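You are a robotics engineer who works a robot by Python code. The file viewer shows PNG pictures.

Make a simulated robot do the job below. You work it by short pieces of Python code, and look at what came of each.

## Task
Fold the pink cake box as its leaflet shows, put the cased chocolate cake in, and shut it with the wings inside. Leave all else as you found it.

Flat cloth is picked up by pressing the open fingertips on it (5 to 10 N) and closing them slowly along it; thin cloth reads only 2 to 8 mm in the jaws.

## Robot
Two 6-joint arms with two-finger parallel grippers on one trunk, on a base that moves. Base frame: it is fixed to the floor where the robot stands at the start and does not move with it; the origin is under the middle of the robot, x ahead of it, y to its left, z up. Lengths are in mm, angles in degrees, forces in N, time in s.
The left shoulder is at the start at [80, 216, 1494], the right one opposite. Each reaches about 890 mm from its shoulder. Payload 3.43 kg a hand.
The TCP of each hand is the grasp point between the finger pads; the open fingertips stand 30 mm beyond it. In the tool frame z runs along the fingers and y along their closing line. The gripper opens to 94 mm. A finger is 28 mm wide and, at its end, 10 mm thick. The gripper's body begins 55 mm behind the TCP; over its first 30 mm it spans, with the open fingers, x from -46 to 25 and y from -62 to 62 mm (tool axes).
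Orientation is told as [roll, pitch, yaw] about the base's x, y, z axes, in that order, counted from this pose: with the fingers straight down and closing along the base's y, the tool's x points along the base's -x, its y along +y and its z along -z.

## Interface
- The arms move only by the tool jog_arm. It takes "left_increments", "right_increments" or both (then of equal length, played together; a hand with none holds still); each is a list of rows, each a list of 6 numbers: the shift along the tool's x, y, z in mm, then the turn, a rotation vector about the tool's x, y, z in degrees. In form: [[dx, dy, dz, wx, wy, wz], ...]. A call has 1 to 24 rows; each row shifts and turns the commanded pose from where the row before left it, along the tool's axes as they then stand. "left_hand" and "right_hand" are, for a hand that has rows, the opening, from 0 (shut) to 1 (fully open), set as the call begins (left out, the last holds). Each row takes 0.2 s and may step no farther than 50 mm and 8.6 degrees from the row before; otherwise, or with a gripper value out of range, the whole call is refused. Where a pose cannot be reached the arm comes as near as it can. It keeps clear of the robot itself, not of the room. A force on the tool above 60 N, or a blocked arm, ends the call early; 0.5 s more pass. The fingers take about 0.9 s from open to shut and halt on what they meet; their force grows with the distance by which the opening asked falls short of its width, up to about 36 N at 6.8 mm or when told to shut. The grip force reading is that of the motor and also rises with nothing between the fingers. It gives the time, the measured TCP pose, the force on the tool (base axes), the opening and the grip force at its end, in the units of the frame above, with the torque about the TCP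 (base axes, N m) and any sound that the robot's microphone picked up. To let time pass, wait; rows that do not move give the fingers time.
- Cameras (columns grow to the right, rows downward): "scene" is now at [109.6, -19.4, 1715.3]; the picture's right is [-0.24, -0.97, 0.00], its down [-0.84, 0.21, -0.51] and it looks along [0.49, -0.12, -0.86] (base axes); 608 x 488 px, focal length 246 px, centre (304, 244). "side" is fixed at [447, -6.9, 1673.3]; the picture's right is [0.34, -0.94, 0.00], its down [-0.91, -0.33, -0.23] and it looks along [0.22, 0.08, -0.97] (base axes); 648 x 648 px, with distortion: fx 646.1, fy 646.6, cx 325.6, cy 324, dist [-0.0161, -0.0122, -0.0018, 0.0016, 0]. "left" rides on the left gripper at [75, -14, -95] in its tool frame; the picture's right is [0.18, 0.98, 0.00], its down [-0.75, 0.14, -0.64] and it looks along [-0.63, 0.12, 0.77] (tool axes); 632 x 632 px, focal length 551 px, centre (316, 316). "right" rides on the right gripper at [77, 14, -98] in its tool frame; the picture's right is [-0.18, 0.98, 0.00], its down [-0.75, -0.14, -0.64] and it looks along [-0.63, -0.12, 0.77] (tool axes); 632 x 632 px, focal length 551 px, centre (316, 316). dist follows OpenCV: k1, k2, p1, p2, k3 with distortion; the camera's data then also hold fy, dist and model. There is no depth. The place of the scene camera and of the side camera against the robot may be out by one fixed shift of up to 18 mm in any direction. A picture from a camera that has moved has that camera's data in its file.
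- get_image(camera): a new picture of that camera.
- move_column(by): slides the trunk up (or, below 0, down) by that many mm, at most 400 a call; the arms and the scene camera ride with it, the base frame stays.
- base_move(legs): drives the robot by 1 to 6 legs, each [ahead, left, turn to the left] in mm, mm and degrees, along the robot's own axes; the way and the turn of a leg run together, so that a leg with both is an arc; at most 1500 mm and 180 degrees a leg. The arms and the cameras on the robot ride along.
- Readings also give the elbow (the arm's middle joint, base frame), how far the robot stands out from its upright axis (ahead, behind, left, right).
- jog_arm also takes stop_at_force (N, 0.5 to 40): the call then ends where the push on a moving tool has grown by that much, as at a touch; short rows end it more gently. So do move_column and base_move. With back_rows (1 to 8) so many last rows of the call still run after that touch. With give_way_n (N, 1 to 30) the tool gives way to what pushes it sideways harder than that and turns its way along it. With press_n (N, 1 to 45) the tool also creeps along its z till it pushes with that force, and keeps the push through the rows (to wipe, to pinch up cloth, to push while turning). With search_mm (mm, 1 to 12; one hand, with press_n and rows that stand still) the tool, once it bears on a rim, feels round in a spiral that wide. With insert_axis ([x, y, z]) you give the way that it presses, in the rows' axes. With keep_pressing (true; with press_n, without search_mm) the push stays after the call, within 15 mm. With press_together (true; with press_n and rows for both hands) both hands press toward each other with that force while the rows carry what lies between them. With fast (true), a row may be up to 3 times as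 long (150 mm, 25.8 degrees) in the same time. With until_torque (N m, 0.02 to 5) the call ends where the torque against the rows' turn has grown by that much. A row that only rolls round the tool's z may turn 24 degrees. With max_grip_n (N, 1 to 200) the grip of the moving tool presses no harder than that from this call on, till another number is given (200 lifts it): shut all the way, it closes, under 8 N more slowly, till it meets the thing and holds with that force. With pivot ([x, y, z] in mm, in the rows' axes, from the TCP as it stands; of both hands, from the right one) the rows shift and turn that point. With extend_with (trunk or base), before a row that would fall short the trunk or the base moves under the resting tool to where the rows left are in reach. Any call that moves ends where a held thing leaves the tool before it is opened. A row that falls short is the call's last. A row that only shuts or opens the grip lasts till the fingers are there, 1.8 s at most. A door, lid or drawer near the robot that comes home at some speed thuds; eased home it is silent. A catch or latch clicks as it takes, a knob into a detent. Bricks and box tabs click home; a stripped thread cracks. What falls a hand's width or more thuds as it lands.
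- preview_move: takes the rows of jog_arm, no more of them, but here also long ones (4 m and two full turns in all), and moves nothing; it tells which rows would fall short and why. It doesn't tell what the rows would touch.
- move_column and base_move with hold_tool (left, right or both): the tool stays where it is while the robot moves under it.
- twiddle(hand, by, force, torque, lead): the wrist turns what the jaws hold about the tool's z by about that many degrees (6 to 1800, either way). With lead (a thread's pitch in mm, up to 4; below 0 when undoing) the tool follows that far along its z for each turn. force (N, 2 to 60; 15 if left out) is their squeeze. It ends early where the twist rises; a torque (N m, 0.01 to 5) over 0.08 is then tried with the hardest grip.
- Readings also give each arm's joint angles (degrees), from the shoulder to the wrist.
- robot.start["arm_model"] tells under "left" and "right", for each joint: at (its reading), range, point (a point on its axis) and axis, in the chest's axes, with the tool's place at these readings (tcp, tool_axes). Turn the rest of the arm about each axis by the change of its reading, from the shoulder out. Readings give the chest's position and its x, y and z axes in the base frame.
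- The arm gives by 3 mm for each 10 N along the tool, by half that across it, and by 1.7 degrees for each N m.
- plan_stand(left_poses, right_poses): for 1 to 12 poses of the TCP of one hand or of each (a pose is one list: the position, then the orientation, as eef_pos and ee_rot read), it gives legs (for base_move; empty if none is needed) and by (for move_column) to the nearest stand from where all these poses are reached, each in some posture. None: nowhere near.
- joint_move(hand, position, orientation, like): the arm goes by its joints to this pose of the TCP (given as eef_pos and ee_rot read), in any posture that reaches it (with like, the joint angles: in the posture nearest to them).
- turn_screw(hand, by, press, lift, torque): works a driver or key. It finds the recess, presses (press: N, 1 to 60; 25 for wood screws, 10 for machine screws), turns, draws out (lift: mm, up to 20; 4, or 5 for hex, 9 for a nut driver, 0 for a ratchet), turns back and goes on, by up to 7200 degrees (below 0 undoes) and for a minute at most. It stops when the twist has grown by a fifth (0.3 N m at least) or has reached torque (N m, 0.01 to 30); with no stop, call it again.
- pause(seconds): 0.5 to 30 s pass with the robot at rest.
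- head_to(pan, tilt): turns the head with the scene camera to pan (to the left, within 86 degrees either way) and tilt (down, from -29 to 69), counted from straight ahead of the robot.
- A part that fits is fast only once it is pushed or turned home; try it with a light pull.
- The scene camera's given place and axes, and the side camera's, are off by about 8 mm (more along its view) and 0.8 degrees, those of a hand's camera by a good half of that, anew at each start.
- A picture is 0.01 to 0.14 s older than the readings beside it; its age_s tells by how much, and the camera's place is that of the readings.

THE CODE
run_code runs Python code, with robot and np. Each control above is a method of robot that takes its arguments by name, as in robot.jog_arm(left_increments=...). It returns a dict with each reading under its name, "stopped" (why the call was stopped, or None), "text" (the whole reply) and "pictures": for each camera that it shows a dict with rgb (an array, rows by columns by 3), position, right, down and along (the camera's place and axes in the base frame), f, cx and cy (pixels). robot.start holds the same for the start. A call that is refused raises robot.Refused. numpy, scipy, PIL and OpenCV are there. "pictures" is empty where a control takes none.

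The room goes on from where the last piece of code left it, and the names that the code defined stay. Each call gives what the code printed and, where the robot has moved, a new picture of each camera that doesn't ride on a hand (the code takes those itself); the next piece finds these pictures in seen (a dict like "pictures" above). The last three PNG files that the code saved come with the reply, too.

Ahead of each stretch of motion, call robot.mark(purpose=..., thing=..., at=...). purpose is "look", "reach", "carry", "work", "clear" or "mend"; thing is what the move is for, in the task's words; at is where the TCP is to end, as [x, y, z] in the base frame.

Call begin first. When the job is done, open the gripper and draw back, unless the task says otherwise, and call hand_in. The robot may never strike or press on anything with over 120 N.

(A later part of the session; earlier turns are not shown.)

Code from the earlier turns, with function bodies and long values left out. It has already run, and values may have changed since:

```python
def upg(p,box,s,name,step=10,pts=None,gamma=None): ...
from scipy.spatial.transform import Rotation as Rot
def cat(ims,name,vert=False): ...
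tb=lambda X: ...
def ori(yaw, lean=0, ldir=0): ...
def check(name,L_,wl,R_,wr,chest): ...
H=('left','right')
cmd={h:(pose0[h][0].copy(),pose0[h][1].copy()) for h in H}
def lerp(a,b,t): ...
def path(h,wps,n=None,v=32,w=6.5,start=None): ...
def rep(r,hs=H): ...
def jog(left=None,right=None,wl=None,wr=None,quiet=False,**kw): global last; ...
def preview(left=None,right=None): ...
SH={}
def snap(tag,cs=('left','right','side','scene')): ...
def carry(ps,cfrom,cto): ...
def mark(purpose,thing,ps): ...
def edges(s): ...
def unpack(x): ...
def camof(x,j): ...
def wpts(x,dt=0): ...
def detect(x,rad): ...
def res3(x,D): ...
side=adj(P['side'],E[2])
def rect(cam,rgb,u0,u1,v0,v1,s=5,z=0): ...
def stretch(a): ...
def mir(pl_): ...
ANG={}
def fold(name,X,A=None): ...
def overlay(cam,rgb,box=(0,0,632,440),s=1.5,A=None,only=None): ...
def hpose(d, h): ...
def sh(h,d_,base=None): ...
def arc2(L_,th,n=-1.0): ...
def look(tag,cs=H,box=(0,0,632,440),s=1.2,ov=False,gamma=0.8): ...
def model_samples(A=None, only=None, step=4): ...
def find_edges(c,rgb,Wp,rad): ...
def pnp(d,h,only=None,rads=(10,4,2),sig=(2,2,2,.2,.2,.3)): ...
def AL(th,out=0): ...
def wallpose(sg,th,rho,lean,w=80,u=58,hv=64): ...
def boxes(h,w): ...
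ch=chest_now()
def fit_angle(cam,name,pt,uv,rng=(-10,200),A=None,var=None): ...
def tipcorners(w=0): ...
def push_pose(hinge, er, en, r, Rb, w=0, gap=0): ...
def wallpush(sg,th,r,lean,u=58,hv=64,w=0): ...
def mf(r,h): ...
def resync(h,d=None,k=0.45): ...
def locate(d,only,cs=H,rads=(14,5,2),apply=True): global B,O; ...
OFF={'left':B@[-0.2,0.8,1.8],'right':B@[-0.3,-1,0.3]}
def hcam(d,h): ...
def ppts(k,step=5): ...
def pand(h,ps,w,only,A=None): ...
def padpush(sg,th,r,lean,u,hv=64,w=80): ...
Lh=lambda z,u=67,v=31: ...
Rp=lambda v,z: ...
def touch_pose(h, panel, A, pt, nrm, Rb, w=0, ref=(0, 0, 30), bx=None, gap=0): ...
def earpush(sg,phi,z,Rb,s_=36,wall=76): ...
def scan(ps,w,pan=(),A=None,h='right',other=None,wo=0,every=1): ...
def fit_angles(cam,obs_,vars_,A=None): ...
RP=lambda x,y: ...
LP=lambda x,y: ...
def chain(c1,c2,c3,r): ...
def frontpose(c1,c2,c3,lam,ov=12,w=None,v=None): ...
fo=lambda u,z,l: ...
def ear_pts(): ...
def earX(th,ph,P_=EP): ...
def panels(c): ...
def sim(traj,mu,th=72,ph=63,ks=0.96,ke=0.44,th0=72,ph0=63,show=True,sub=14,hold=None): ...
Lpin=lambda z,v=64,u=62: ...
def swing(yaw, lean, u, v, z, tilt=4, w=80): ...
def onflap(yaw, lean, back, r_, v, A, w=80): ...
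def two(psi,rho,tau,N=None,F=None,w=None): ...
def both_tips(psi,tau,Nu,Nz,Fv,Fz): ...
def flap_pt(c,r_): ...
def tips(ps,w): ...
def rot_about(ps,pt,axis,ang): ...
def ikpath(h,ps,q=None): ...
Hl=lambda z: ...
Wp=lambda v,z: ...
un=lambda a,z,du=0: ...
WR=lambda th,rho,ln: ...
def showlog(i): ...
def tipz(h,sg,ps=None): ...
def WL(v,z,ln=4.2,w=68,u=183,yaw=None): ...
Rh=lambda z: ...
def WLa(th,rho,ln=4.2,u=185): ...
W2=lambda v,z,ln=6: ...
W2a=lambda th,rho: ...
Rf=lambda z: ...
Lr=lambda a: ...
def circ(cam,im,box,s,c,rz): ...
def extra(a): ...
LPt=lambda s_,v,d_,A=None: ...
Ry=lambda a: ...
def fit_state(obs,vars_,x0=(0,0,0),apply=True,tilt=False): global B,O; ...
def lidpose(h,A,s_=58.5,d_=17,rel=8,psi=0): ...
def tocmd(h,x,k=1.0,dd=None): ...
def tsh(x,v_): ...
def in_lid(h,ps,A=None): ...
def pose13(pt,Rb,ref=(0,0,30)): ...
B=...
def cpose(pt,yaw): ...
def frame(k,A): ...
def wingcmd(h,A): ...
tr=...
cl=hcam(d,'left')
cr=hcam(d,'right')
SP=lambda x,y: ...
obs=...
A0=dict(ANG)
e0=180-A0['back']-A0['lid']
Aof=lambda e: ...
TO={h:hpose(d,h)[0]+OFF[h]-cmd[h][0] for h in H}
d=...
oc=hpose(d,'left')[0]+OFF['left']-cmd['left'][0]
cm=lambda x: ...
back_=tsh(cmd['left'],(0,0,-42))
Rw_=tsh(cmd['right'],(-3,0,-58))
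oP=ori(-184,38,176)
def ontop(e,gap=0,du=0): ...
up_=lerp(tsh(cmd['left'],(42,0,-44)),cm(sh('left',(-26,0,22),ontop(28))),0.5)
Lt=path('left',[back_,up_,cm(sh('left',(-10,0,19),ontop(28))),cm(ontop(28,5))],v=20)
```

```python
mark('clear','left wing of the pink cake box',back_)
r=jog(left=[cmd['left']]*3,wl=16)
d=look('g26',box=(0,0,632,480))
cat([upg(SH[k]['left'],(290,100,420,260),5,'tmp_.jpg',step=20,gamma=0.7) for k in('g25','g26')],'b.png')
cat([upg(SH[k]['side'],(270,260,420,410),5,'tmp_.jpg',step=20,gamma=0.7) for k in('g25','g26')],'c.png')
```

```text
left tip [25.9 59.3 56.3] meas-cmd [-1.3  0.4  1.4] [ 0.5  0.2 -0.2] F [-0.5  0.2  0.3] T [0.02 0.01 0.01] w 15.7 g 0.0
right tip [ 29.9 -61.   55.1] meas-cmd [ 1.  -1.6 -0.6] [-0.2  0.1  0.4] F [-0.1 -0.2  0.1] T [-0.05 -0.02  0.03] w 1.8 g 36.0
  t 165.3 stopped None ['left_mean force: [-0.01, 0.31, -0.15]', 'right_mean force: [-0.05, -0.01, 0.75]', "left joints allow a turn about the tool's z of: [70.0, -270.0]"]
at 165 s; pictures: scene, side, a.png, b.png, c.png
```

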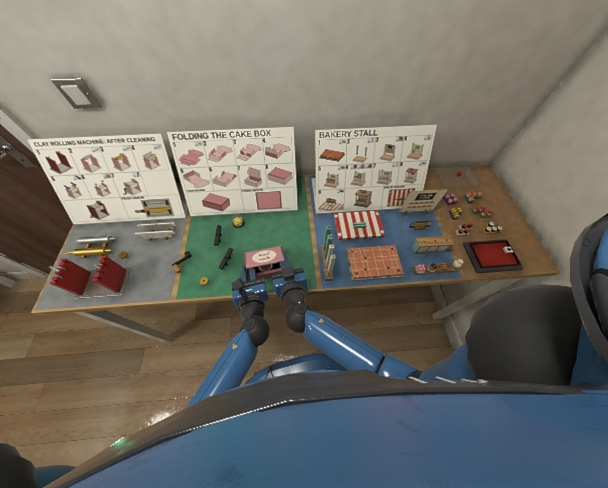

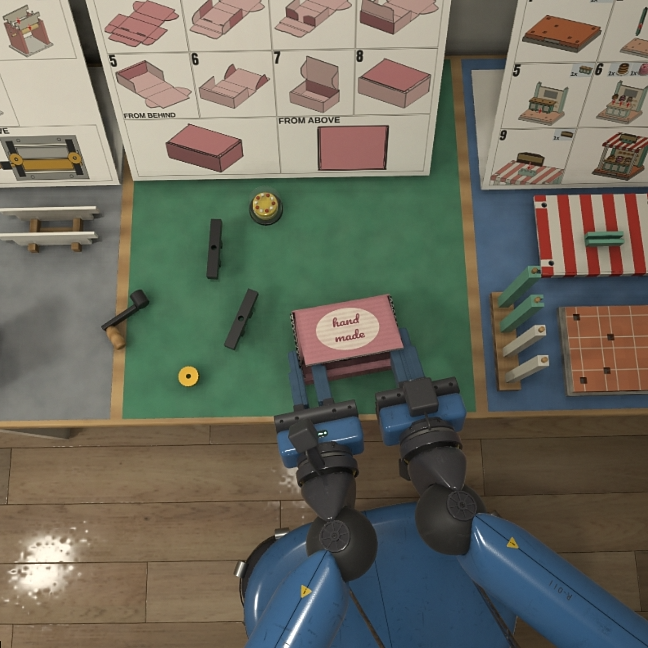

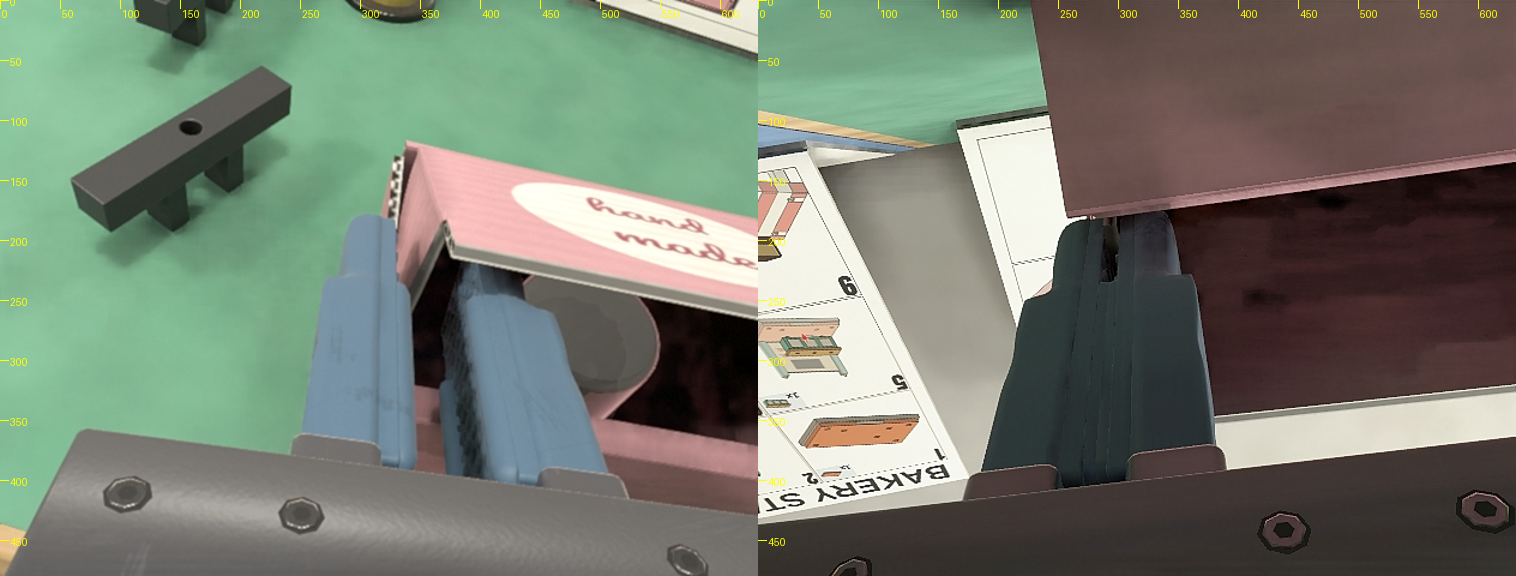

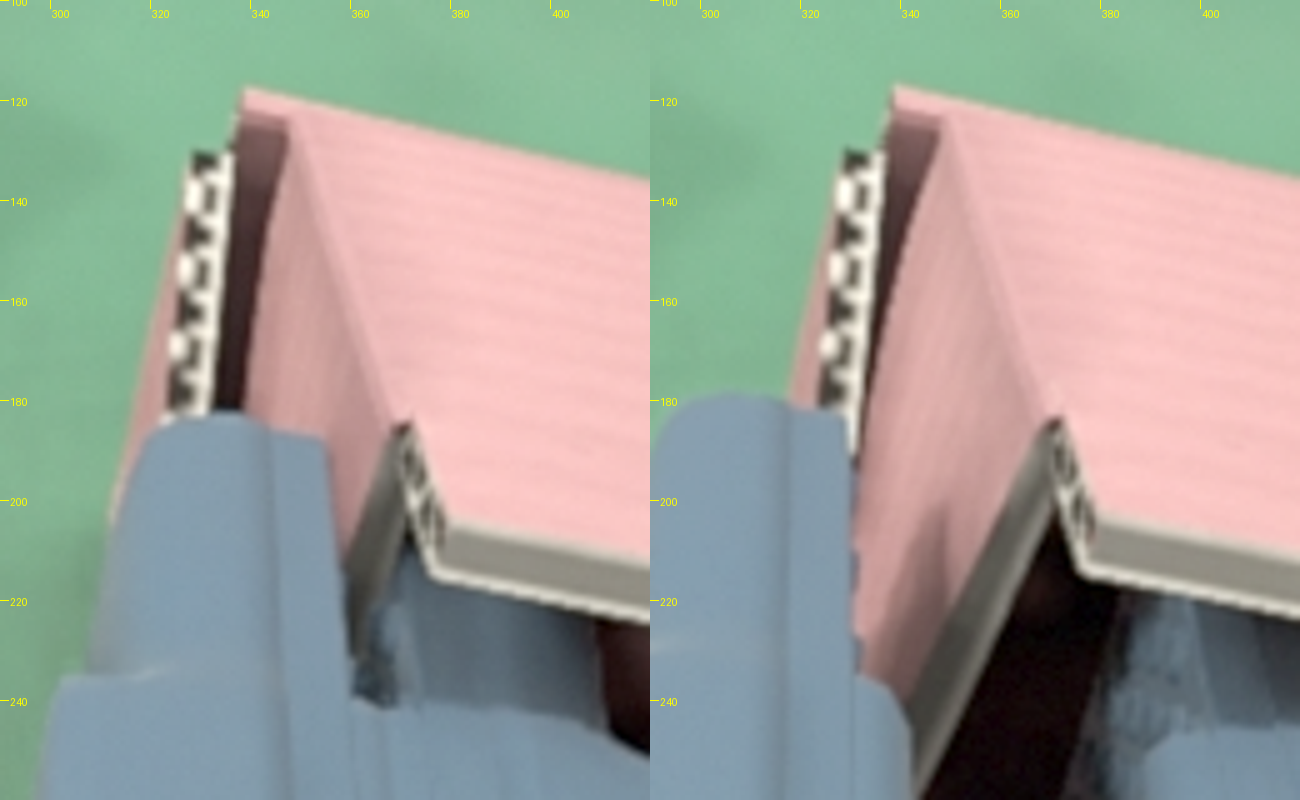

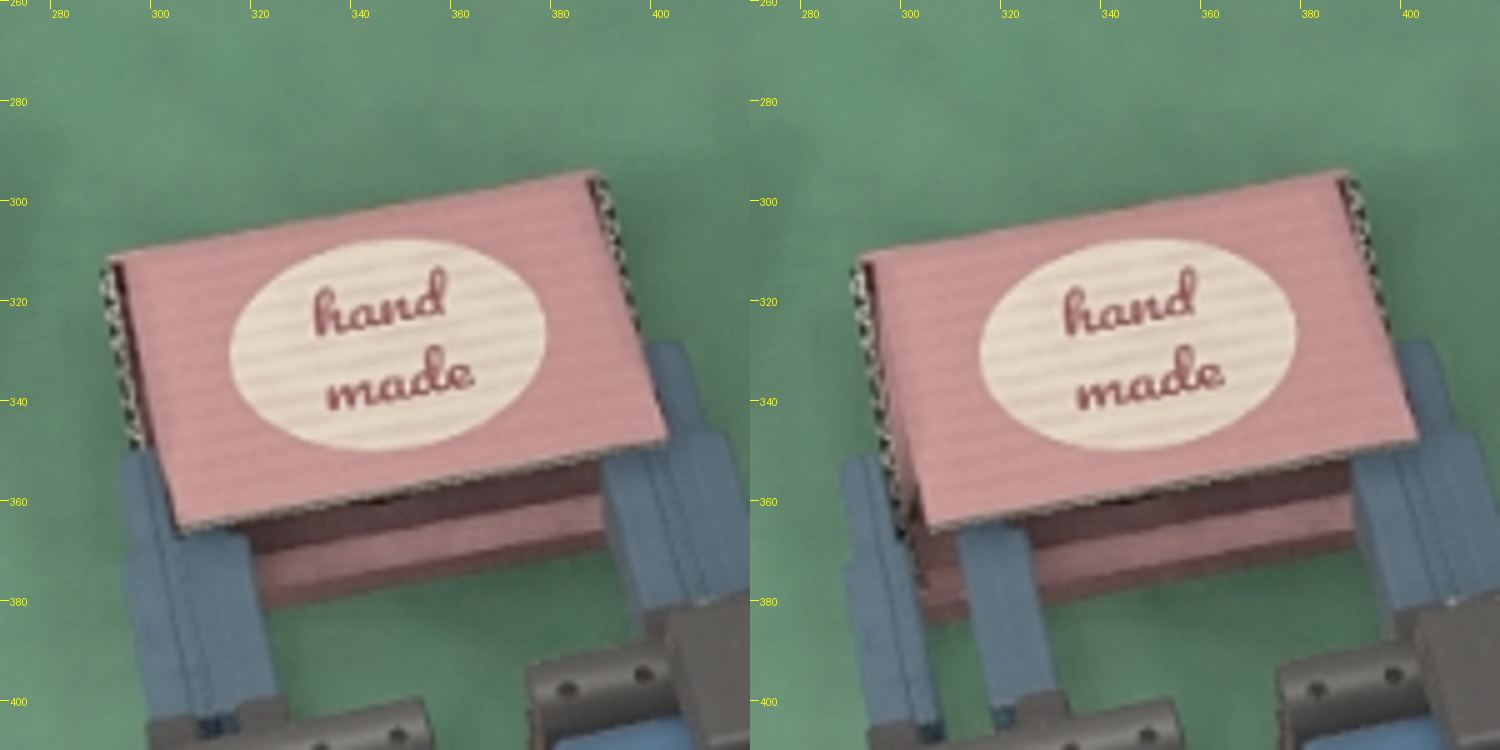

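```python
ANG['wL']=85
mark('reach','lid of the pink cake box',cm(ontop(28)))
r=jog(left=Lt)
d=look('g27',box=(0,0,632,480),ov=True)
cl=hcam(d,'left'); p,R=hpose(d,'left'); print(pand('left',(p+OFF['left'],R),16,['lid'],ANG),(p+OFF['left']-cmd['left'][0])@B)
cat([upg(SH[k]['side'],(270,260,420,410),5,'tmp_.jpg',step=20,gamma=0.7) for k in('g26','g27')],'c.png')
```

```text
left tip [37.3 36.7 88.6] meas-cmd [-0.2 -1.9  0.1] [ 0.6 -0.  -0.2] F [-0.1 -0.1  0.1] T [-0.01  0.02 -0.01] w 15.7 g 0.3
right tip [ 29.9 -60.9  55.1] meas-cmd [ 1.  -1.5 -0.7] [-0.3  0.   0.3] F [ 0.2 -0.5  0.9] T [-0.05 -0.06 -0.02] w 1.8 g 36.3
  t 167.7 stopped None ["left joints allow a turn about the tool's z of: [20.0, -320.0]"]
{'lid': 3} [-0.68 -1.11  1.37]
at 168 s; pictures: scene, side, a.png, c.png
```

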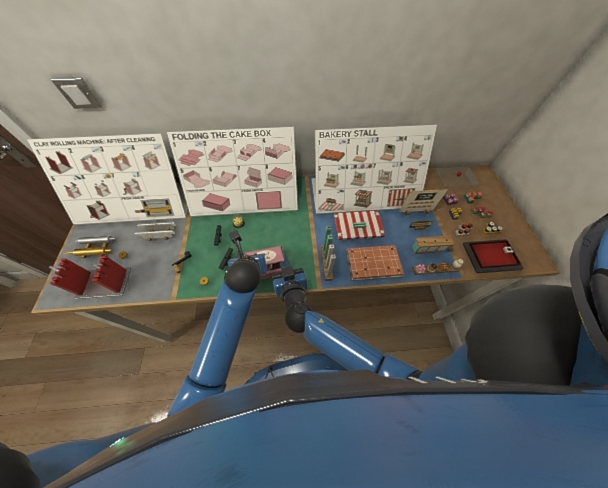

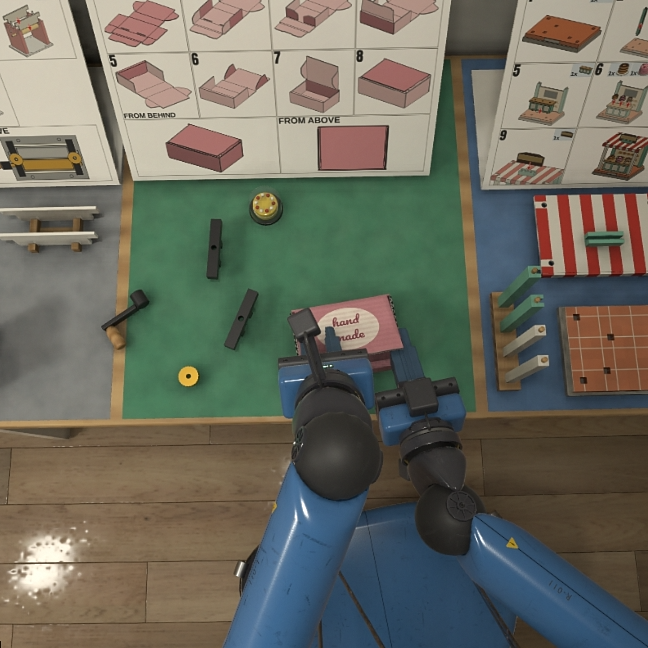

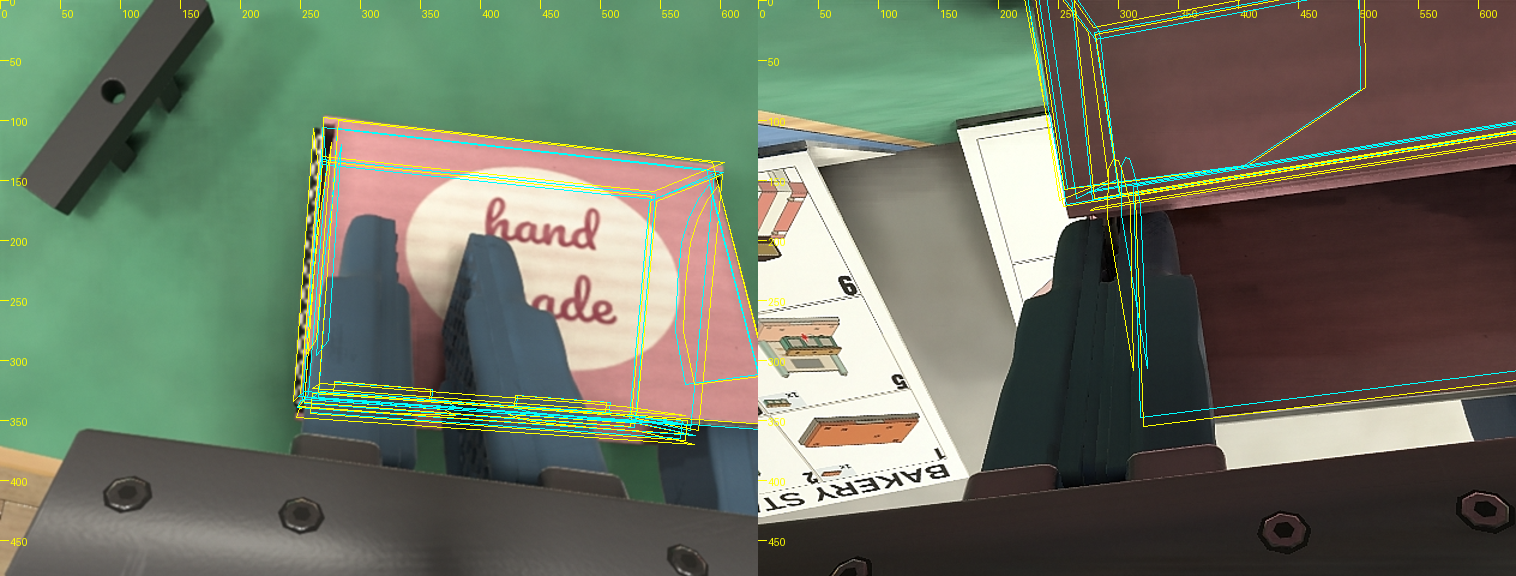

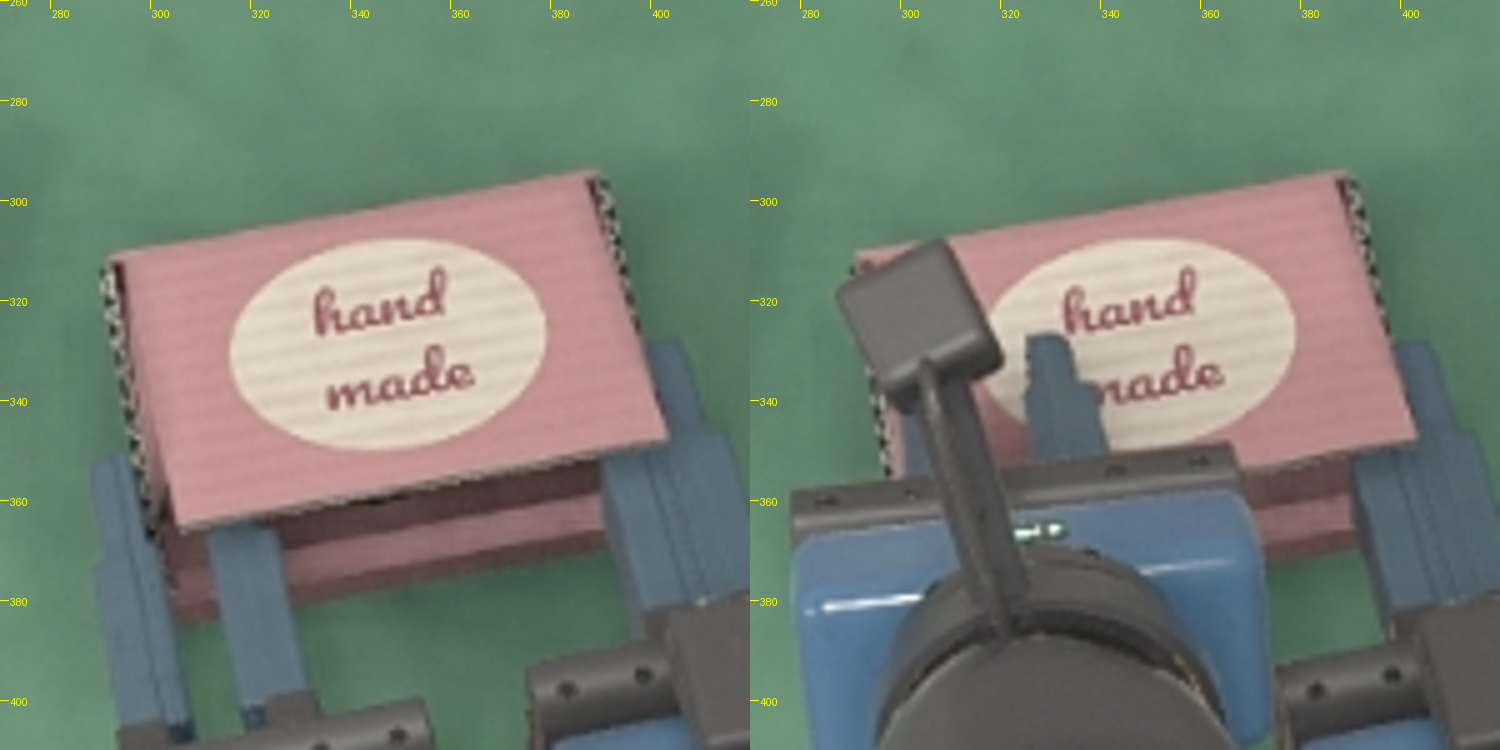

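```python
nd=LPt(72,40,1)-LPt(72,40,0)
t1=sh('left',nd*5.5); r=jog(left=[sh('left',nd*3.5),t1,t1,t1])
Fn=-(np.array(r['left_mean force'])@B)@nd if 'left_mean force' in r else -(np.array(r['left_force'])@B)@nd; print('push',Fn)
if Fn>0.5:
    mark('clear','right wing of the pink cake box',Rw_)
    r=jog(right=[cmd['right']]*3,wr=16)
d=look('g28',box=(0,0,632,480),ov=True)
cat([upg(SH[k]['side'],(270,260,420,410),5,'tmp_.jpg',step=20,gamma=0.7) for k in('g27','g28')],'c.png')
```

```text
left tip [35.6 37.9 85.6] meas-cmd [ 0.6 -0.7  2. ] [ 0.5 -0.2 -0.1] F [0.9 0.7 2.3] T [-0.04 -0.06 -0.01] w 15.7 g 0.0
right tip [ 29.7 -60.3  54.9] meas-cmd [ 0.8 -1.  -0.9] [-0.2  0.   0.5] F [-1.5  0.6 -0.8] T [-0.08 -0.07  0.09] w 1.8 g 35.8
  t 168.5 stopped None ['left_mean force: [0.8, 0.86, 2.36]', 'right_mean force: [-0.95, 0.72, -0.82]', "left joints allow a turn about the tool's z of: [20.0, -320.0]"]
push 2.6123943180151494
left tip [34.8 37.8 84.7] meas-cmd [-0.1 -0.8  1.1] [ 0.5 -0.1 -0.1] F [ 0.1 -0.4  0.1] T [ 0.03 -0.01 -0.02] w 15.7 g 0.0
right tip [ 29.7 -60.6  54.6] meas-cmd [ 0.9 -0.9 -1.2] [-0.2  0.  -0.2] F [-0.2 -0.3 -0.7] T [-0.05 -0.04  0.01] w 15.7 g 0.0
  t 169.7 stopped None ['left_mean force: [0.88, 0.42, 1.47]', 'right_mean force: [-0.21, -0.16, -0.2]', "right joints allow a turn about the tool's z of: [90.0, -250.0]"]
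at 170 s; pictures: scene, side, a.png, c.png
```

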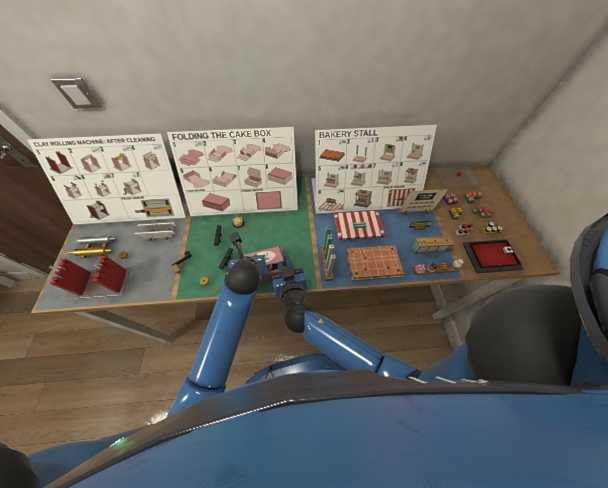

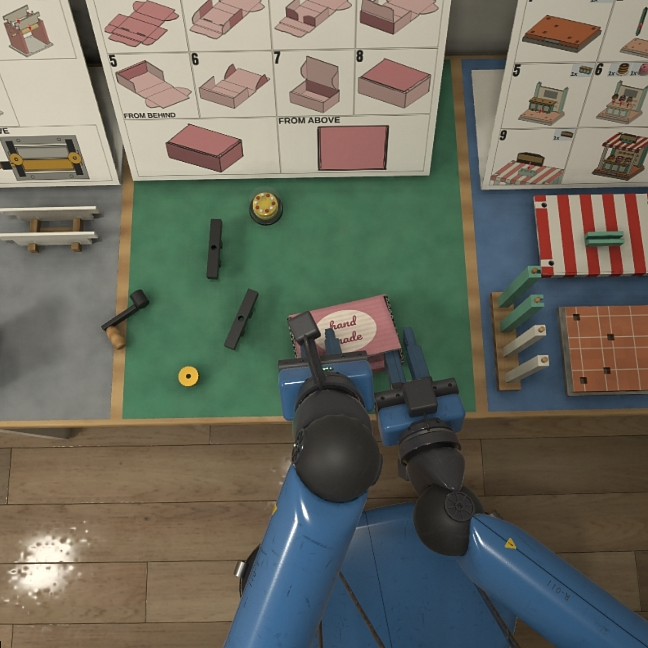

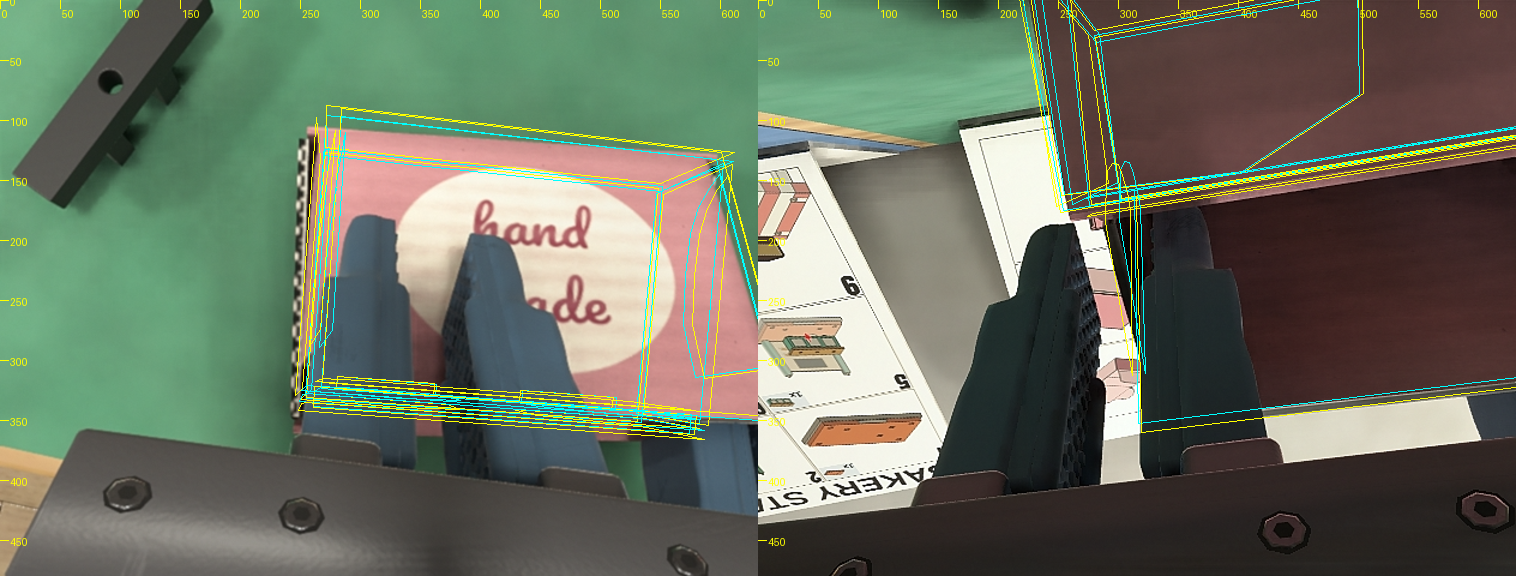

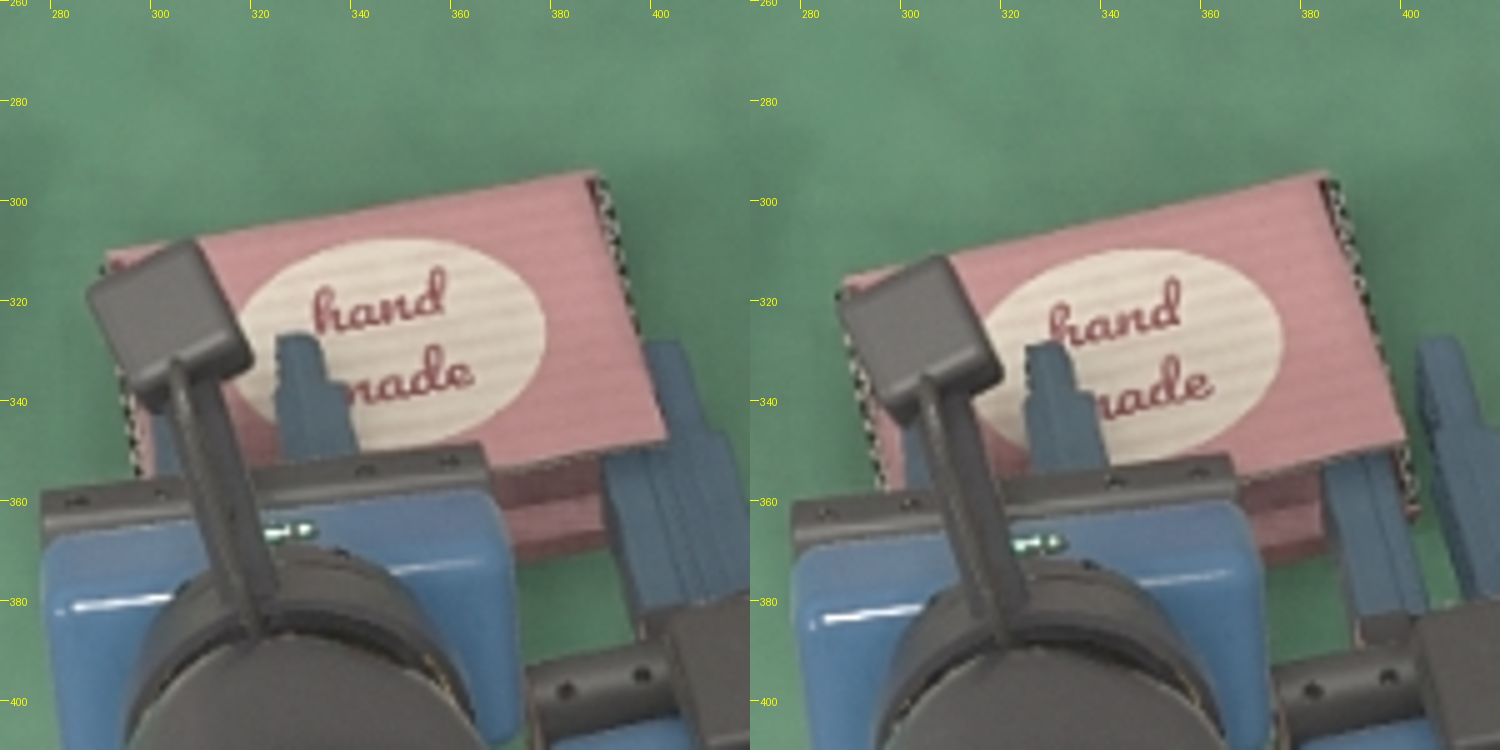

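```python
cl=hcam(d,'left'); cr=hcam(d,'right')
obs=[('back',(132.3,64,-3),LP(308,127),cl),('sL',(85.7,104,-1.5),LP(303,139),cl),('back',(132.3,-64,-3),LP(720,156),cl),('front',(-44,-65.5,-3),RP(1071,219),cr),
('lid',(222.4,-59.5,-3),SP(1406,437),side),('back',(132.3,-64,-3),SP(1331,169),side),('back',(132.3,64,-3),SP(843,276),side)]
fit_state(obs,['back','lid'],x0=(0,0,2))
e0=180-ANG['back']-ANG['lid']; print(e0)
p,R=hpose(d,'left'); cpt=tb(p+OFF['left']+R@[-13,0,30]); C5=LPt(0,0,0); print('contact',cpt,C5)
def down(a,du=0,dz=0):
    q=C5+Rot.from_rotvec(np.radians(a)*np.array([0,-1,0])).apply(cpt-C5); return sh('left',q-cpt+[du,0,dz])
Rw_=sh('right',(0,-6,0),tsh(cmd['right'],(-2,0,-60)))
rp=[tsh(cmd['right'],(0.5,2,-3)),tsh(cmd['right'],(1,1.5,-18)),tsh(cmd['right'],(1,0.5,-38)),lerp(tsh(cmd['right'],(1,0.5,-38)),Rw_,0.7),Rw_]
lp=[cmd['left']]*3+[down(e0*t,0.5*t) for t in (0.06,0.22,0.42,0.62,0.8,0.93,1.0)]+[down(e0,0.5,-2.5)]*3
print([pand('right',(x[0]+OFF['right']+B@[0.9,-0.9,-1.2],x[1]),16,['lid','wR','sR','top'],dict(ANG,wR=85)) for x in [cmd['right']]+rp])
check('end',lp[-1],16,Rw_,16,ch)
if abs(e0-27)<3 and 'every row' in preview(lp,rp)['text']:
    mark('work','lid of the pink cake box',lp[-1]); r=jog(lp,rp); ANG.update(lid=180-ANG['back'],wR=86,wL=86)
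    d=look('g29',box=(0,0,632,480))
    cat([overlay(hcam(d,h),d[h]['rgb'],(0,0,632,480),1.2) for h in H],'b.png')
```

```text
move [-4.4  1.9  2.1  0.  -0.  -0. ] {'back': np.float64(91.7), 'lid': np.float64(58.1)} res [ 0.1 -1.2  0.3 -0.4 -2.3  0.4 -0.9  0.3  0.9 -0.   0.1  1.3  0.4  1.1  0.  -0.1 -0. ]
30.224381787574742
contact [29.89 36.07 78.  ] [86.71  0.   42.78]
[{'lid': 1, 'wR': 3, 'sR': 6, 'top': 10}, {'lid': 2, 'wR': 5, 'sR': 5, 'top': 10}, {'lid': 5, 'wR': 5, 'sR': 9, 'top': 9}, {'lid': 8, 'wR': 19, 'sR': 18, 'top': 15}, {'lid': 19, 'wR': 33, 'sR': 33, 'top': 29}, {'lid': 25, 'wR': 40, 'sR': 38, 'top': 35}]
end: gap 19 | L ('bar1', 87) low 89 q [-32.  -8. 108. -18. -67. 210.] e0 m-38 | R ('posts', 81) low 24 q [-50. -23. 107. -68. -51.  80.] e0 m40
at 170 s; pictures: none, as the robot has not moved
```

```python
Rw_=sh('right',(0,-6,0),tsh(cmd['right'],(0,0,-62)))
rp=[tsh(cmd['right'],(2.8,0.7,-1)),tsh(cmd['right'],(3,1,-18)),tsh(cmd['right'],(3,0.5,-40)),lerp(tsh(cmd['right'],(3,0.5,-40)),Rw_,0.7),Rw_]
lp=[down(0.5),down(2),down(3)]+[down(e0*t,0.5*t) for t in (0.18,0.32,0.5,0.68,0.83,0.94,1.0)]+[down(e0,0.5,-2.5)]*3
print([pand('right',(x[0]+OFF['right']+B@[0.9,-0.9,-1.2],x[1]),16,['lid','wR','sR','top'],dict(ANG,wR=85,lid=ANG['lid']+a)) for x,a in zip(rp,(0.5,2,3,5.4,9.6))])
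if 'every row' in preview(lp,rp)['text']:
    mark('work','lid of the pink cake box',lp[-1]); r=jog(lp,rp); ANG.update(lid=180-ANG['back'],wR=86,wL=86)
    d=look('g29',box=(0,0,632,480))
    cat([overlay(hcam(d,h),d[h]['rgb'],(0,0,632,480),1.2) for h in H],'b.png')
```

```text
[{'lid': 3, 'wR': 4, 'sR': 4, 'top': 7}, {'lid': 4, 'wR': 5, 'sR': 7, 'top': 7}, {'lid': 6, 'wR': 20, 'sR': 19, 'top': 15}, {'lid': 19, 'wR': 34, 'sR': 34, 'top': 30}, {'lid': 25, 'wR': 41, 'sR': 40, 'top': 36}]
PREVIEW ['every row is in reach']
left tip [30.4 33.1 51.8] meas-cmd [-0.8 -2.   4. ] [ 0.3 -0.4 -0.2] F [ 1.5 -1.3  8.3] T [-0.08 -0.08  0.06] w 15.9 g 0.0
right tip [-26.4 -68.3  77.1] meas-cmd [ 0.5 -1.5 -0.7] [-0.2 -0.1 -0.2] F [-0.1  0.6  0. ] T [-0.03 -0.01 -0.02] w 15.7 g 0.1
  t 172.4 stopped None ['left_mean force: [1.38, 0.41, 8.85]', 'right_mean force: [0.07, 0.45, 0.27]', "left joints allow a turn about the tool's z of: [20.0, -320.0]", "right joints allow a turn about the tool's z of: [90.0, -250.0]"]
at 172 s; pictures: scene, side, a.png, b.png
```

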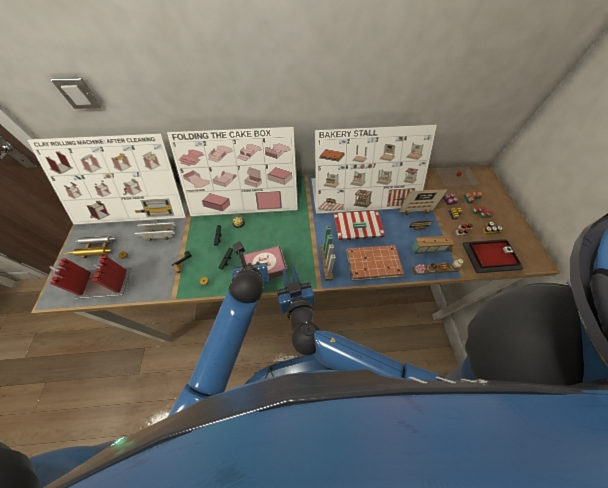

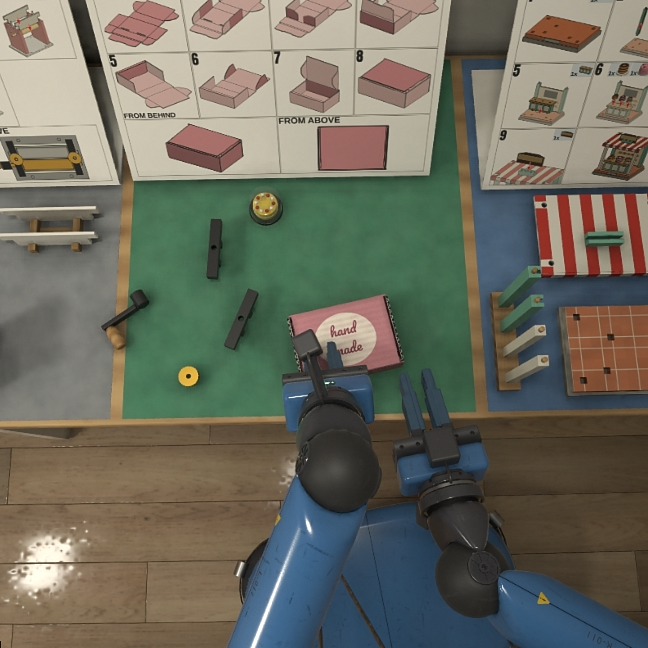

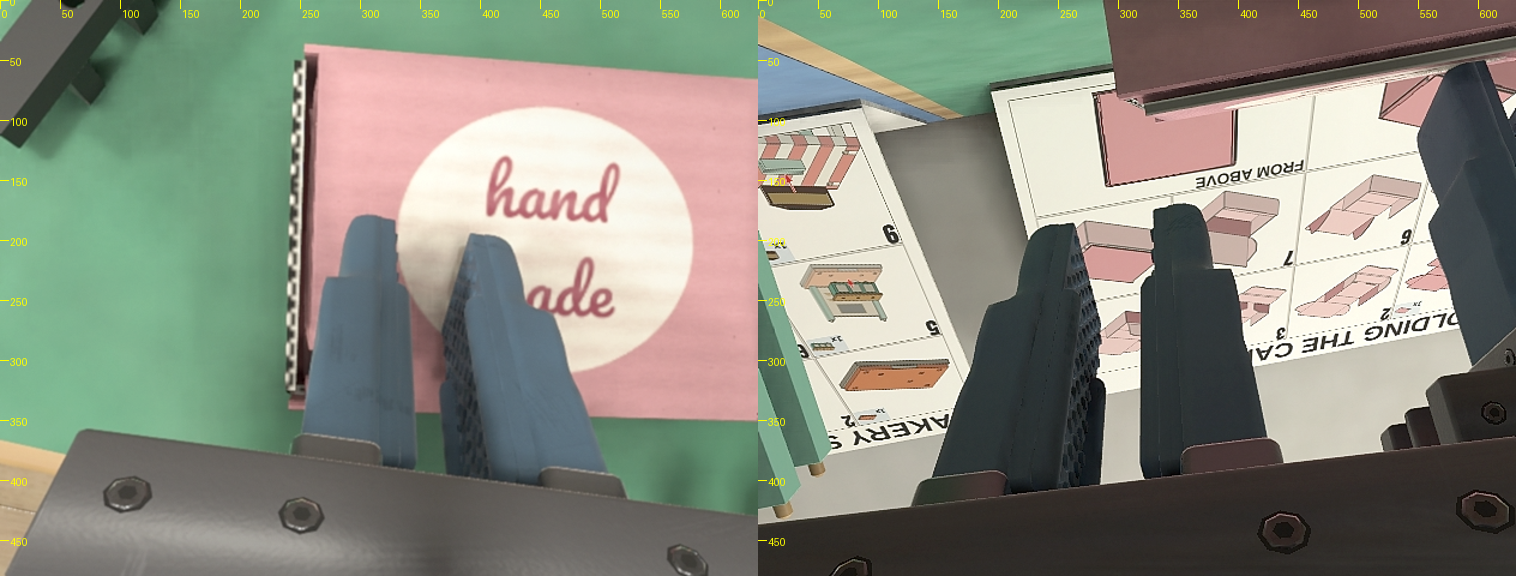

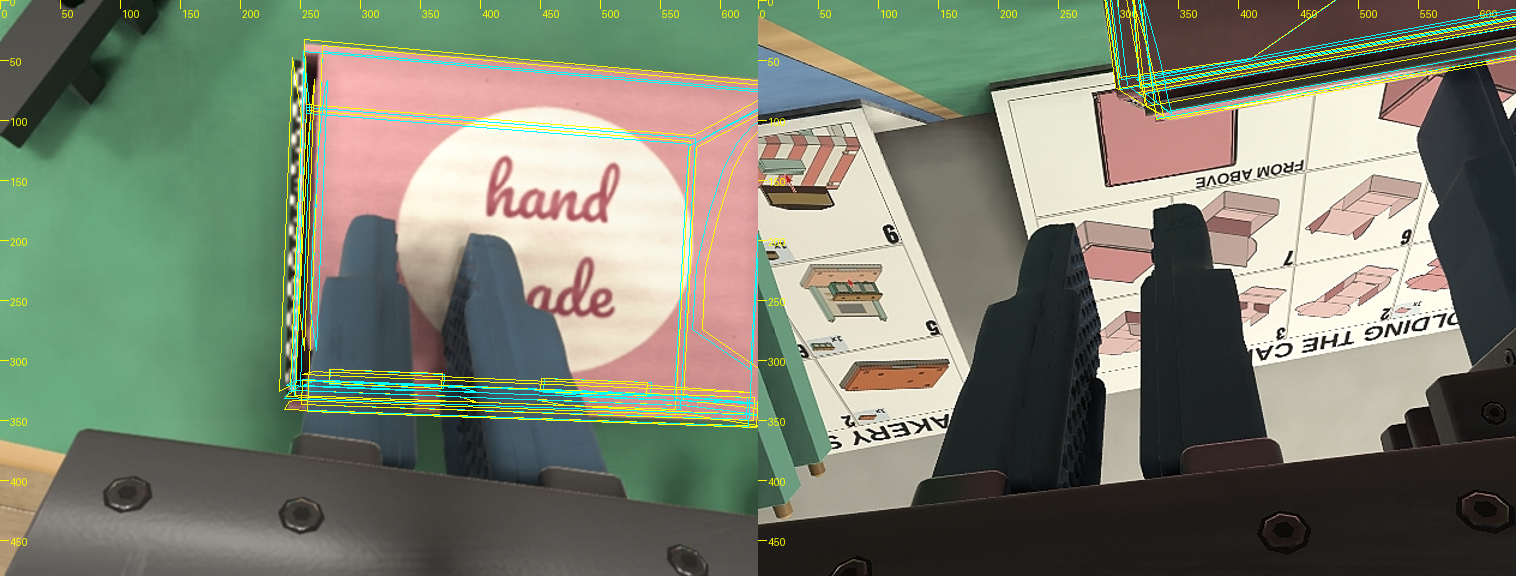

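```python
lp=[sh('left',(0,0,z)) for z in (2,5,9,15,22,26)]
mark('clear','lid of the pink cake box',lp[-1]); r=jog(left=lp)
d=look('g30',box=(0,0,632,480))
cat([upg(SH[k]['right'],(270,0,632,120),4,'tmp_.jpg',step=20,gamma=0.7) for k in('g29','g30')],'b.png',vert=True)
cat([upg(SH[k]['side'],(270,260,420,410),5,'tmp_.jpg',step=20,gamma=0.7) for k in('g29','g30')],'c.png')
```

```text
left tip [30.2 34.6 74. ] meas-cmd [-0.9 -0.6  0.3] [ 0.5 -0.1 -0.2] F [-0.6 -0.1 -0.8] T [ 0.01 -0.02 -0.01] w 16.0 g 0.1
right tip [-26.2 -68.1  77.2] meas-cmd [ 0.7 -1.3 -0.6] [-0.2  0.  -0.1] F [0.5 0.4 0.1] T [-0.02  0.05 -0.03] w 15.7 g 0.0
  t 173.9 stopped None ["left joints allow a turn about the tool's z of: [20.0, -320.0]"]
at 174 s; pictures: scene, side, a.png, b.png, c.png
```

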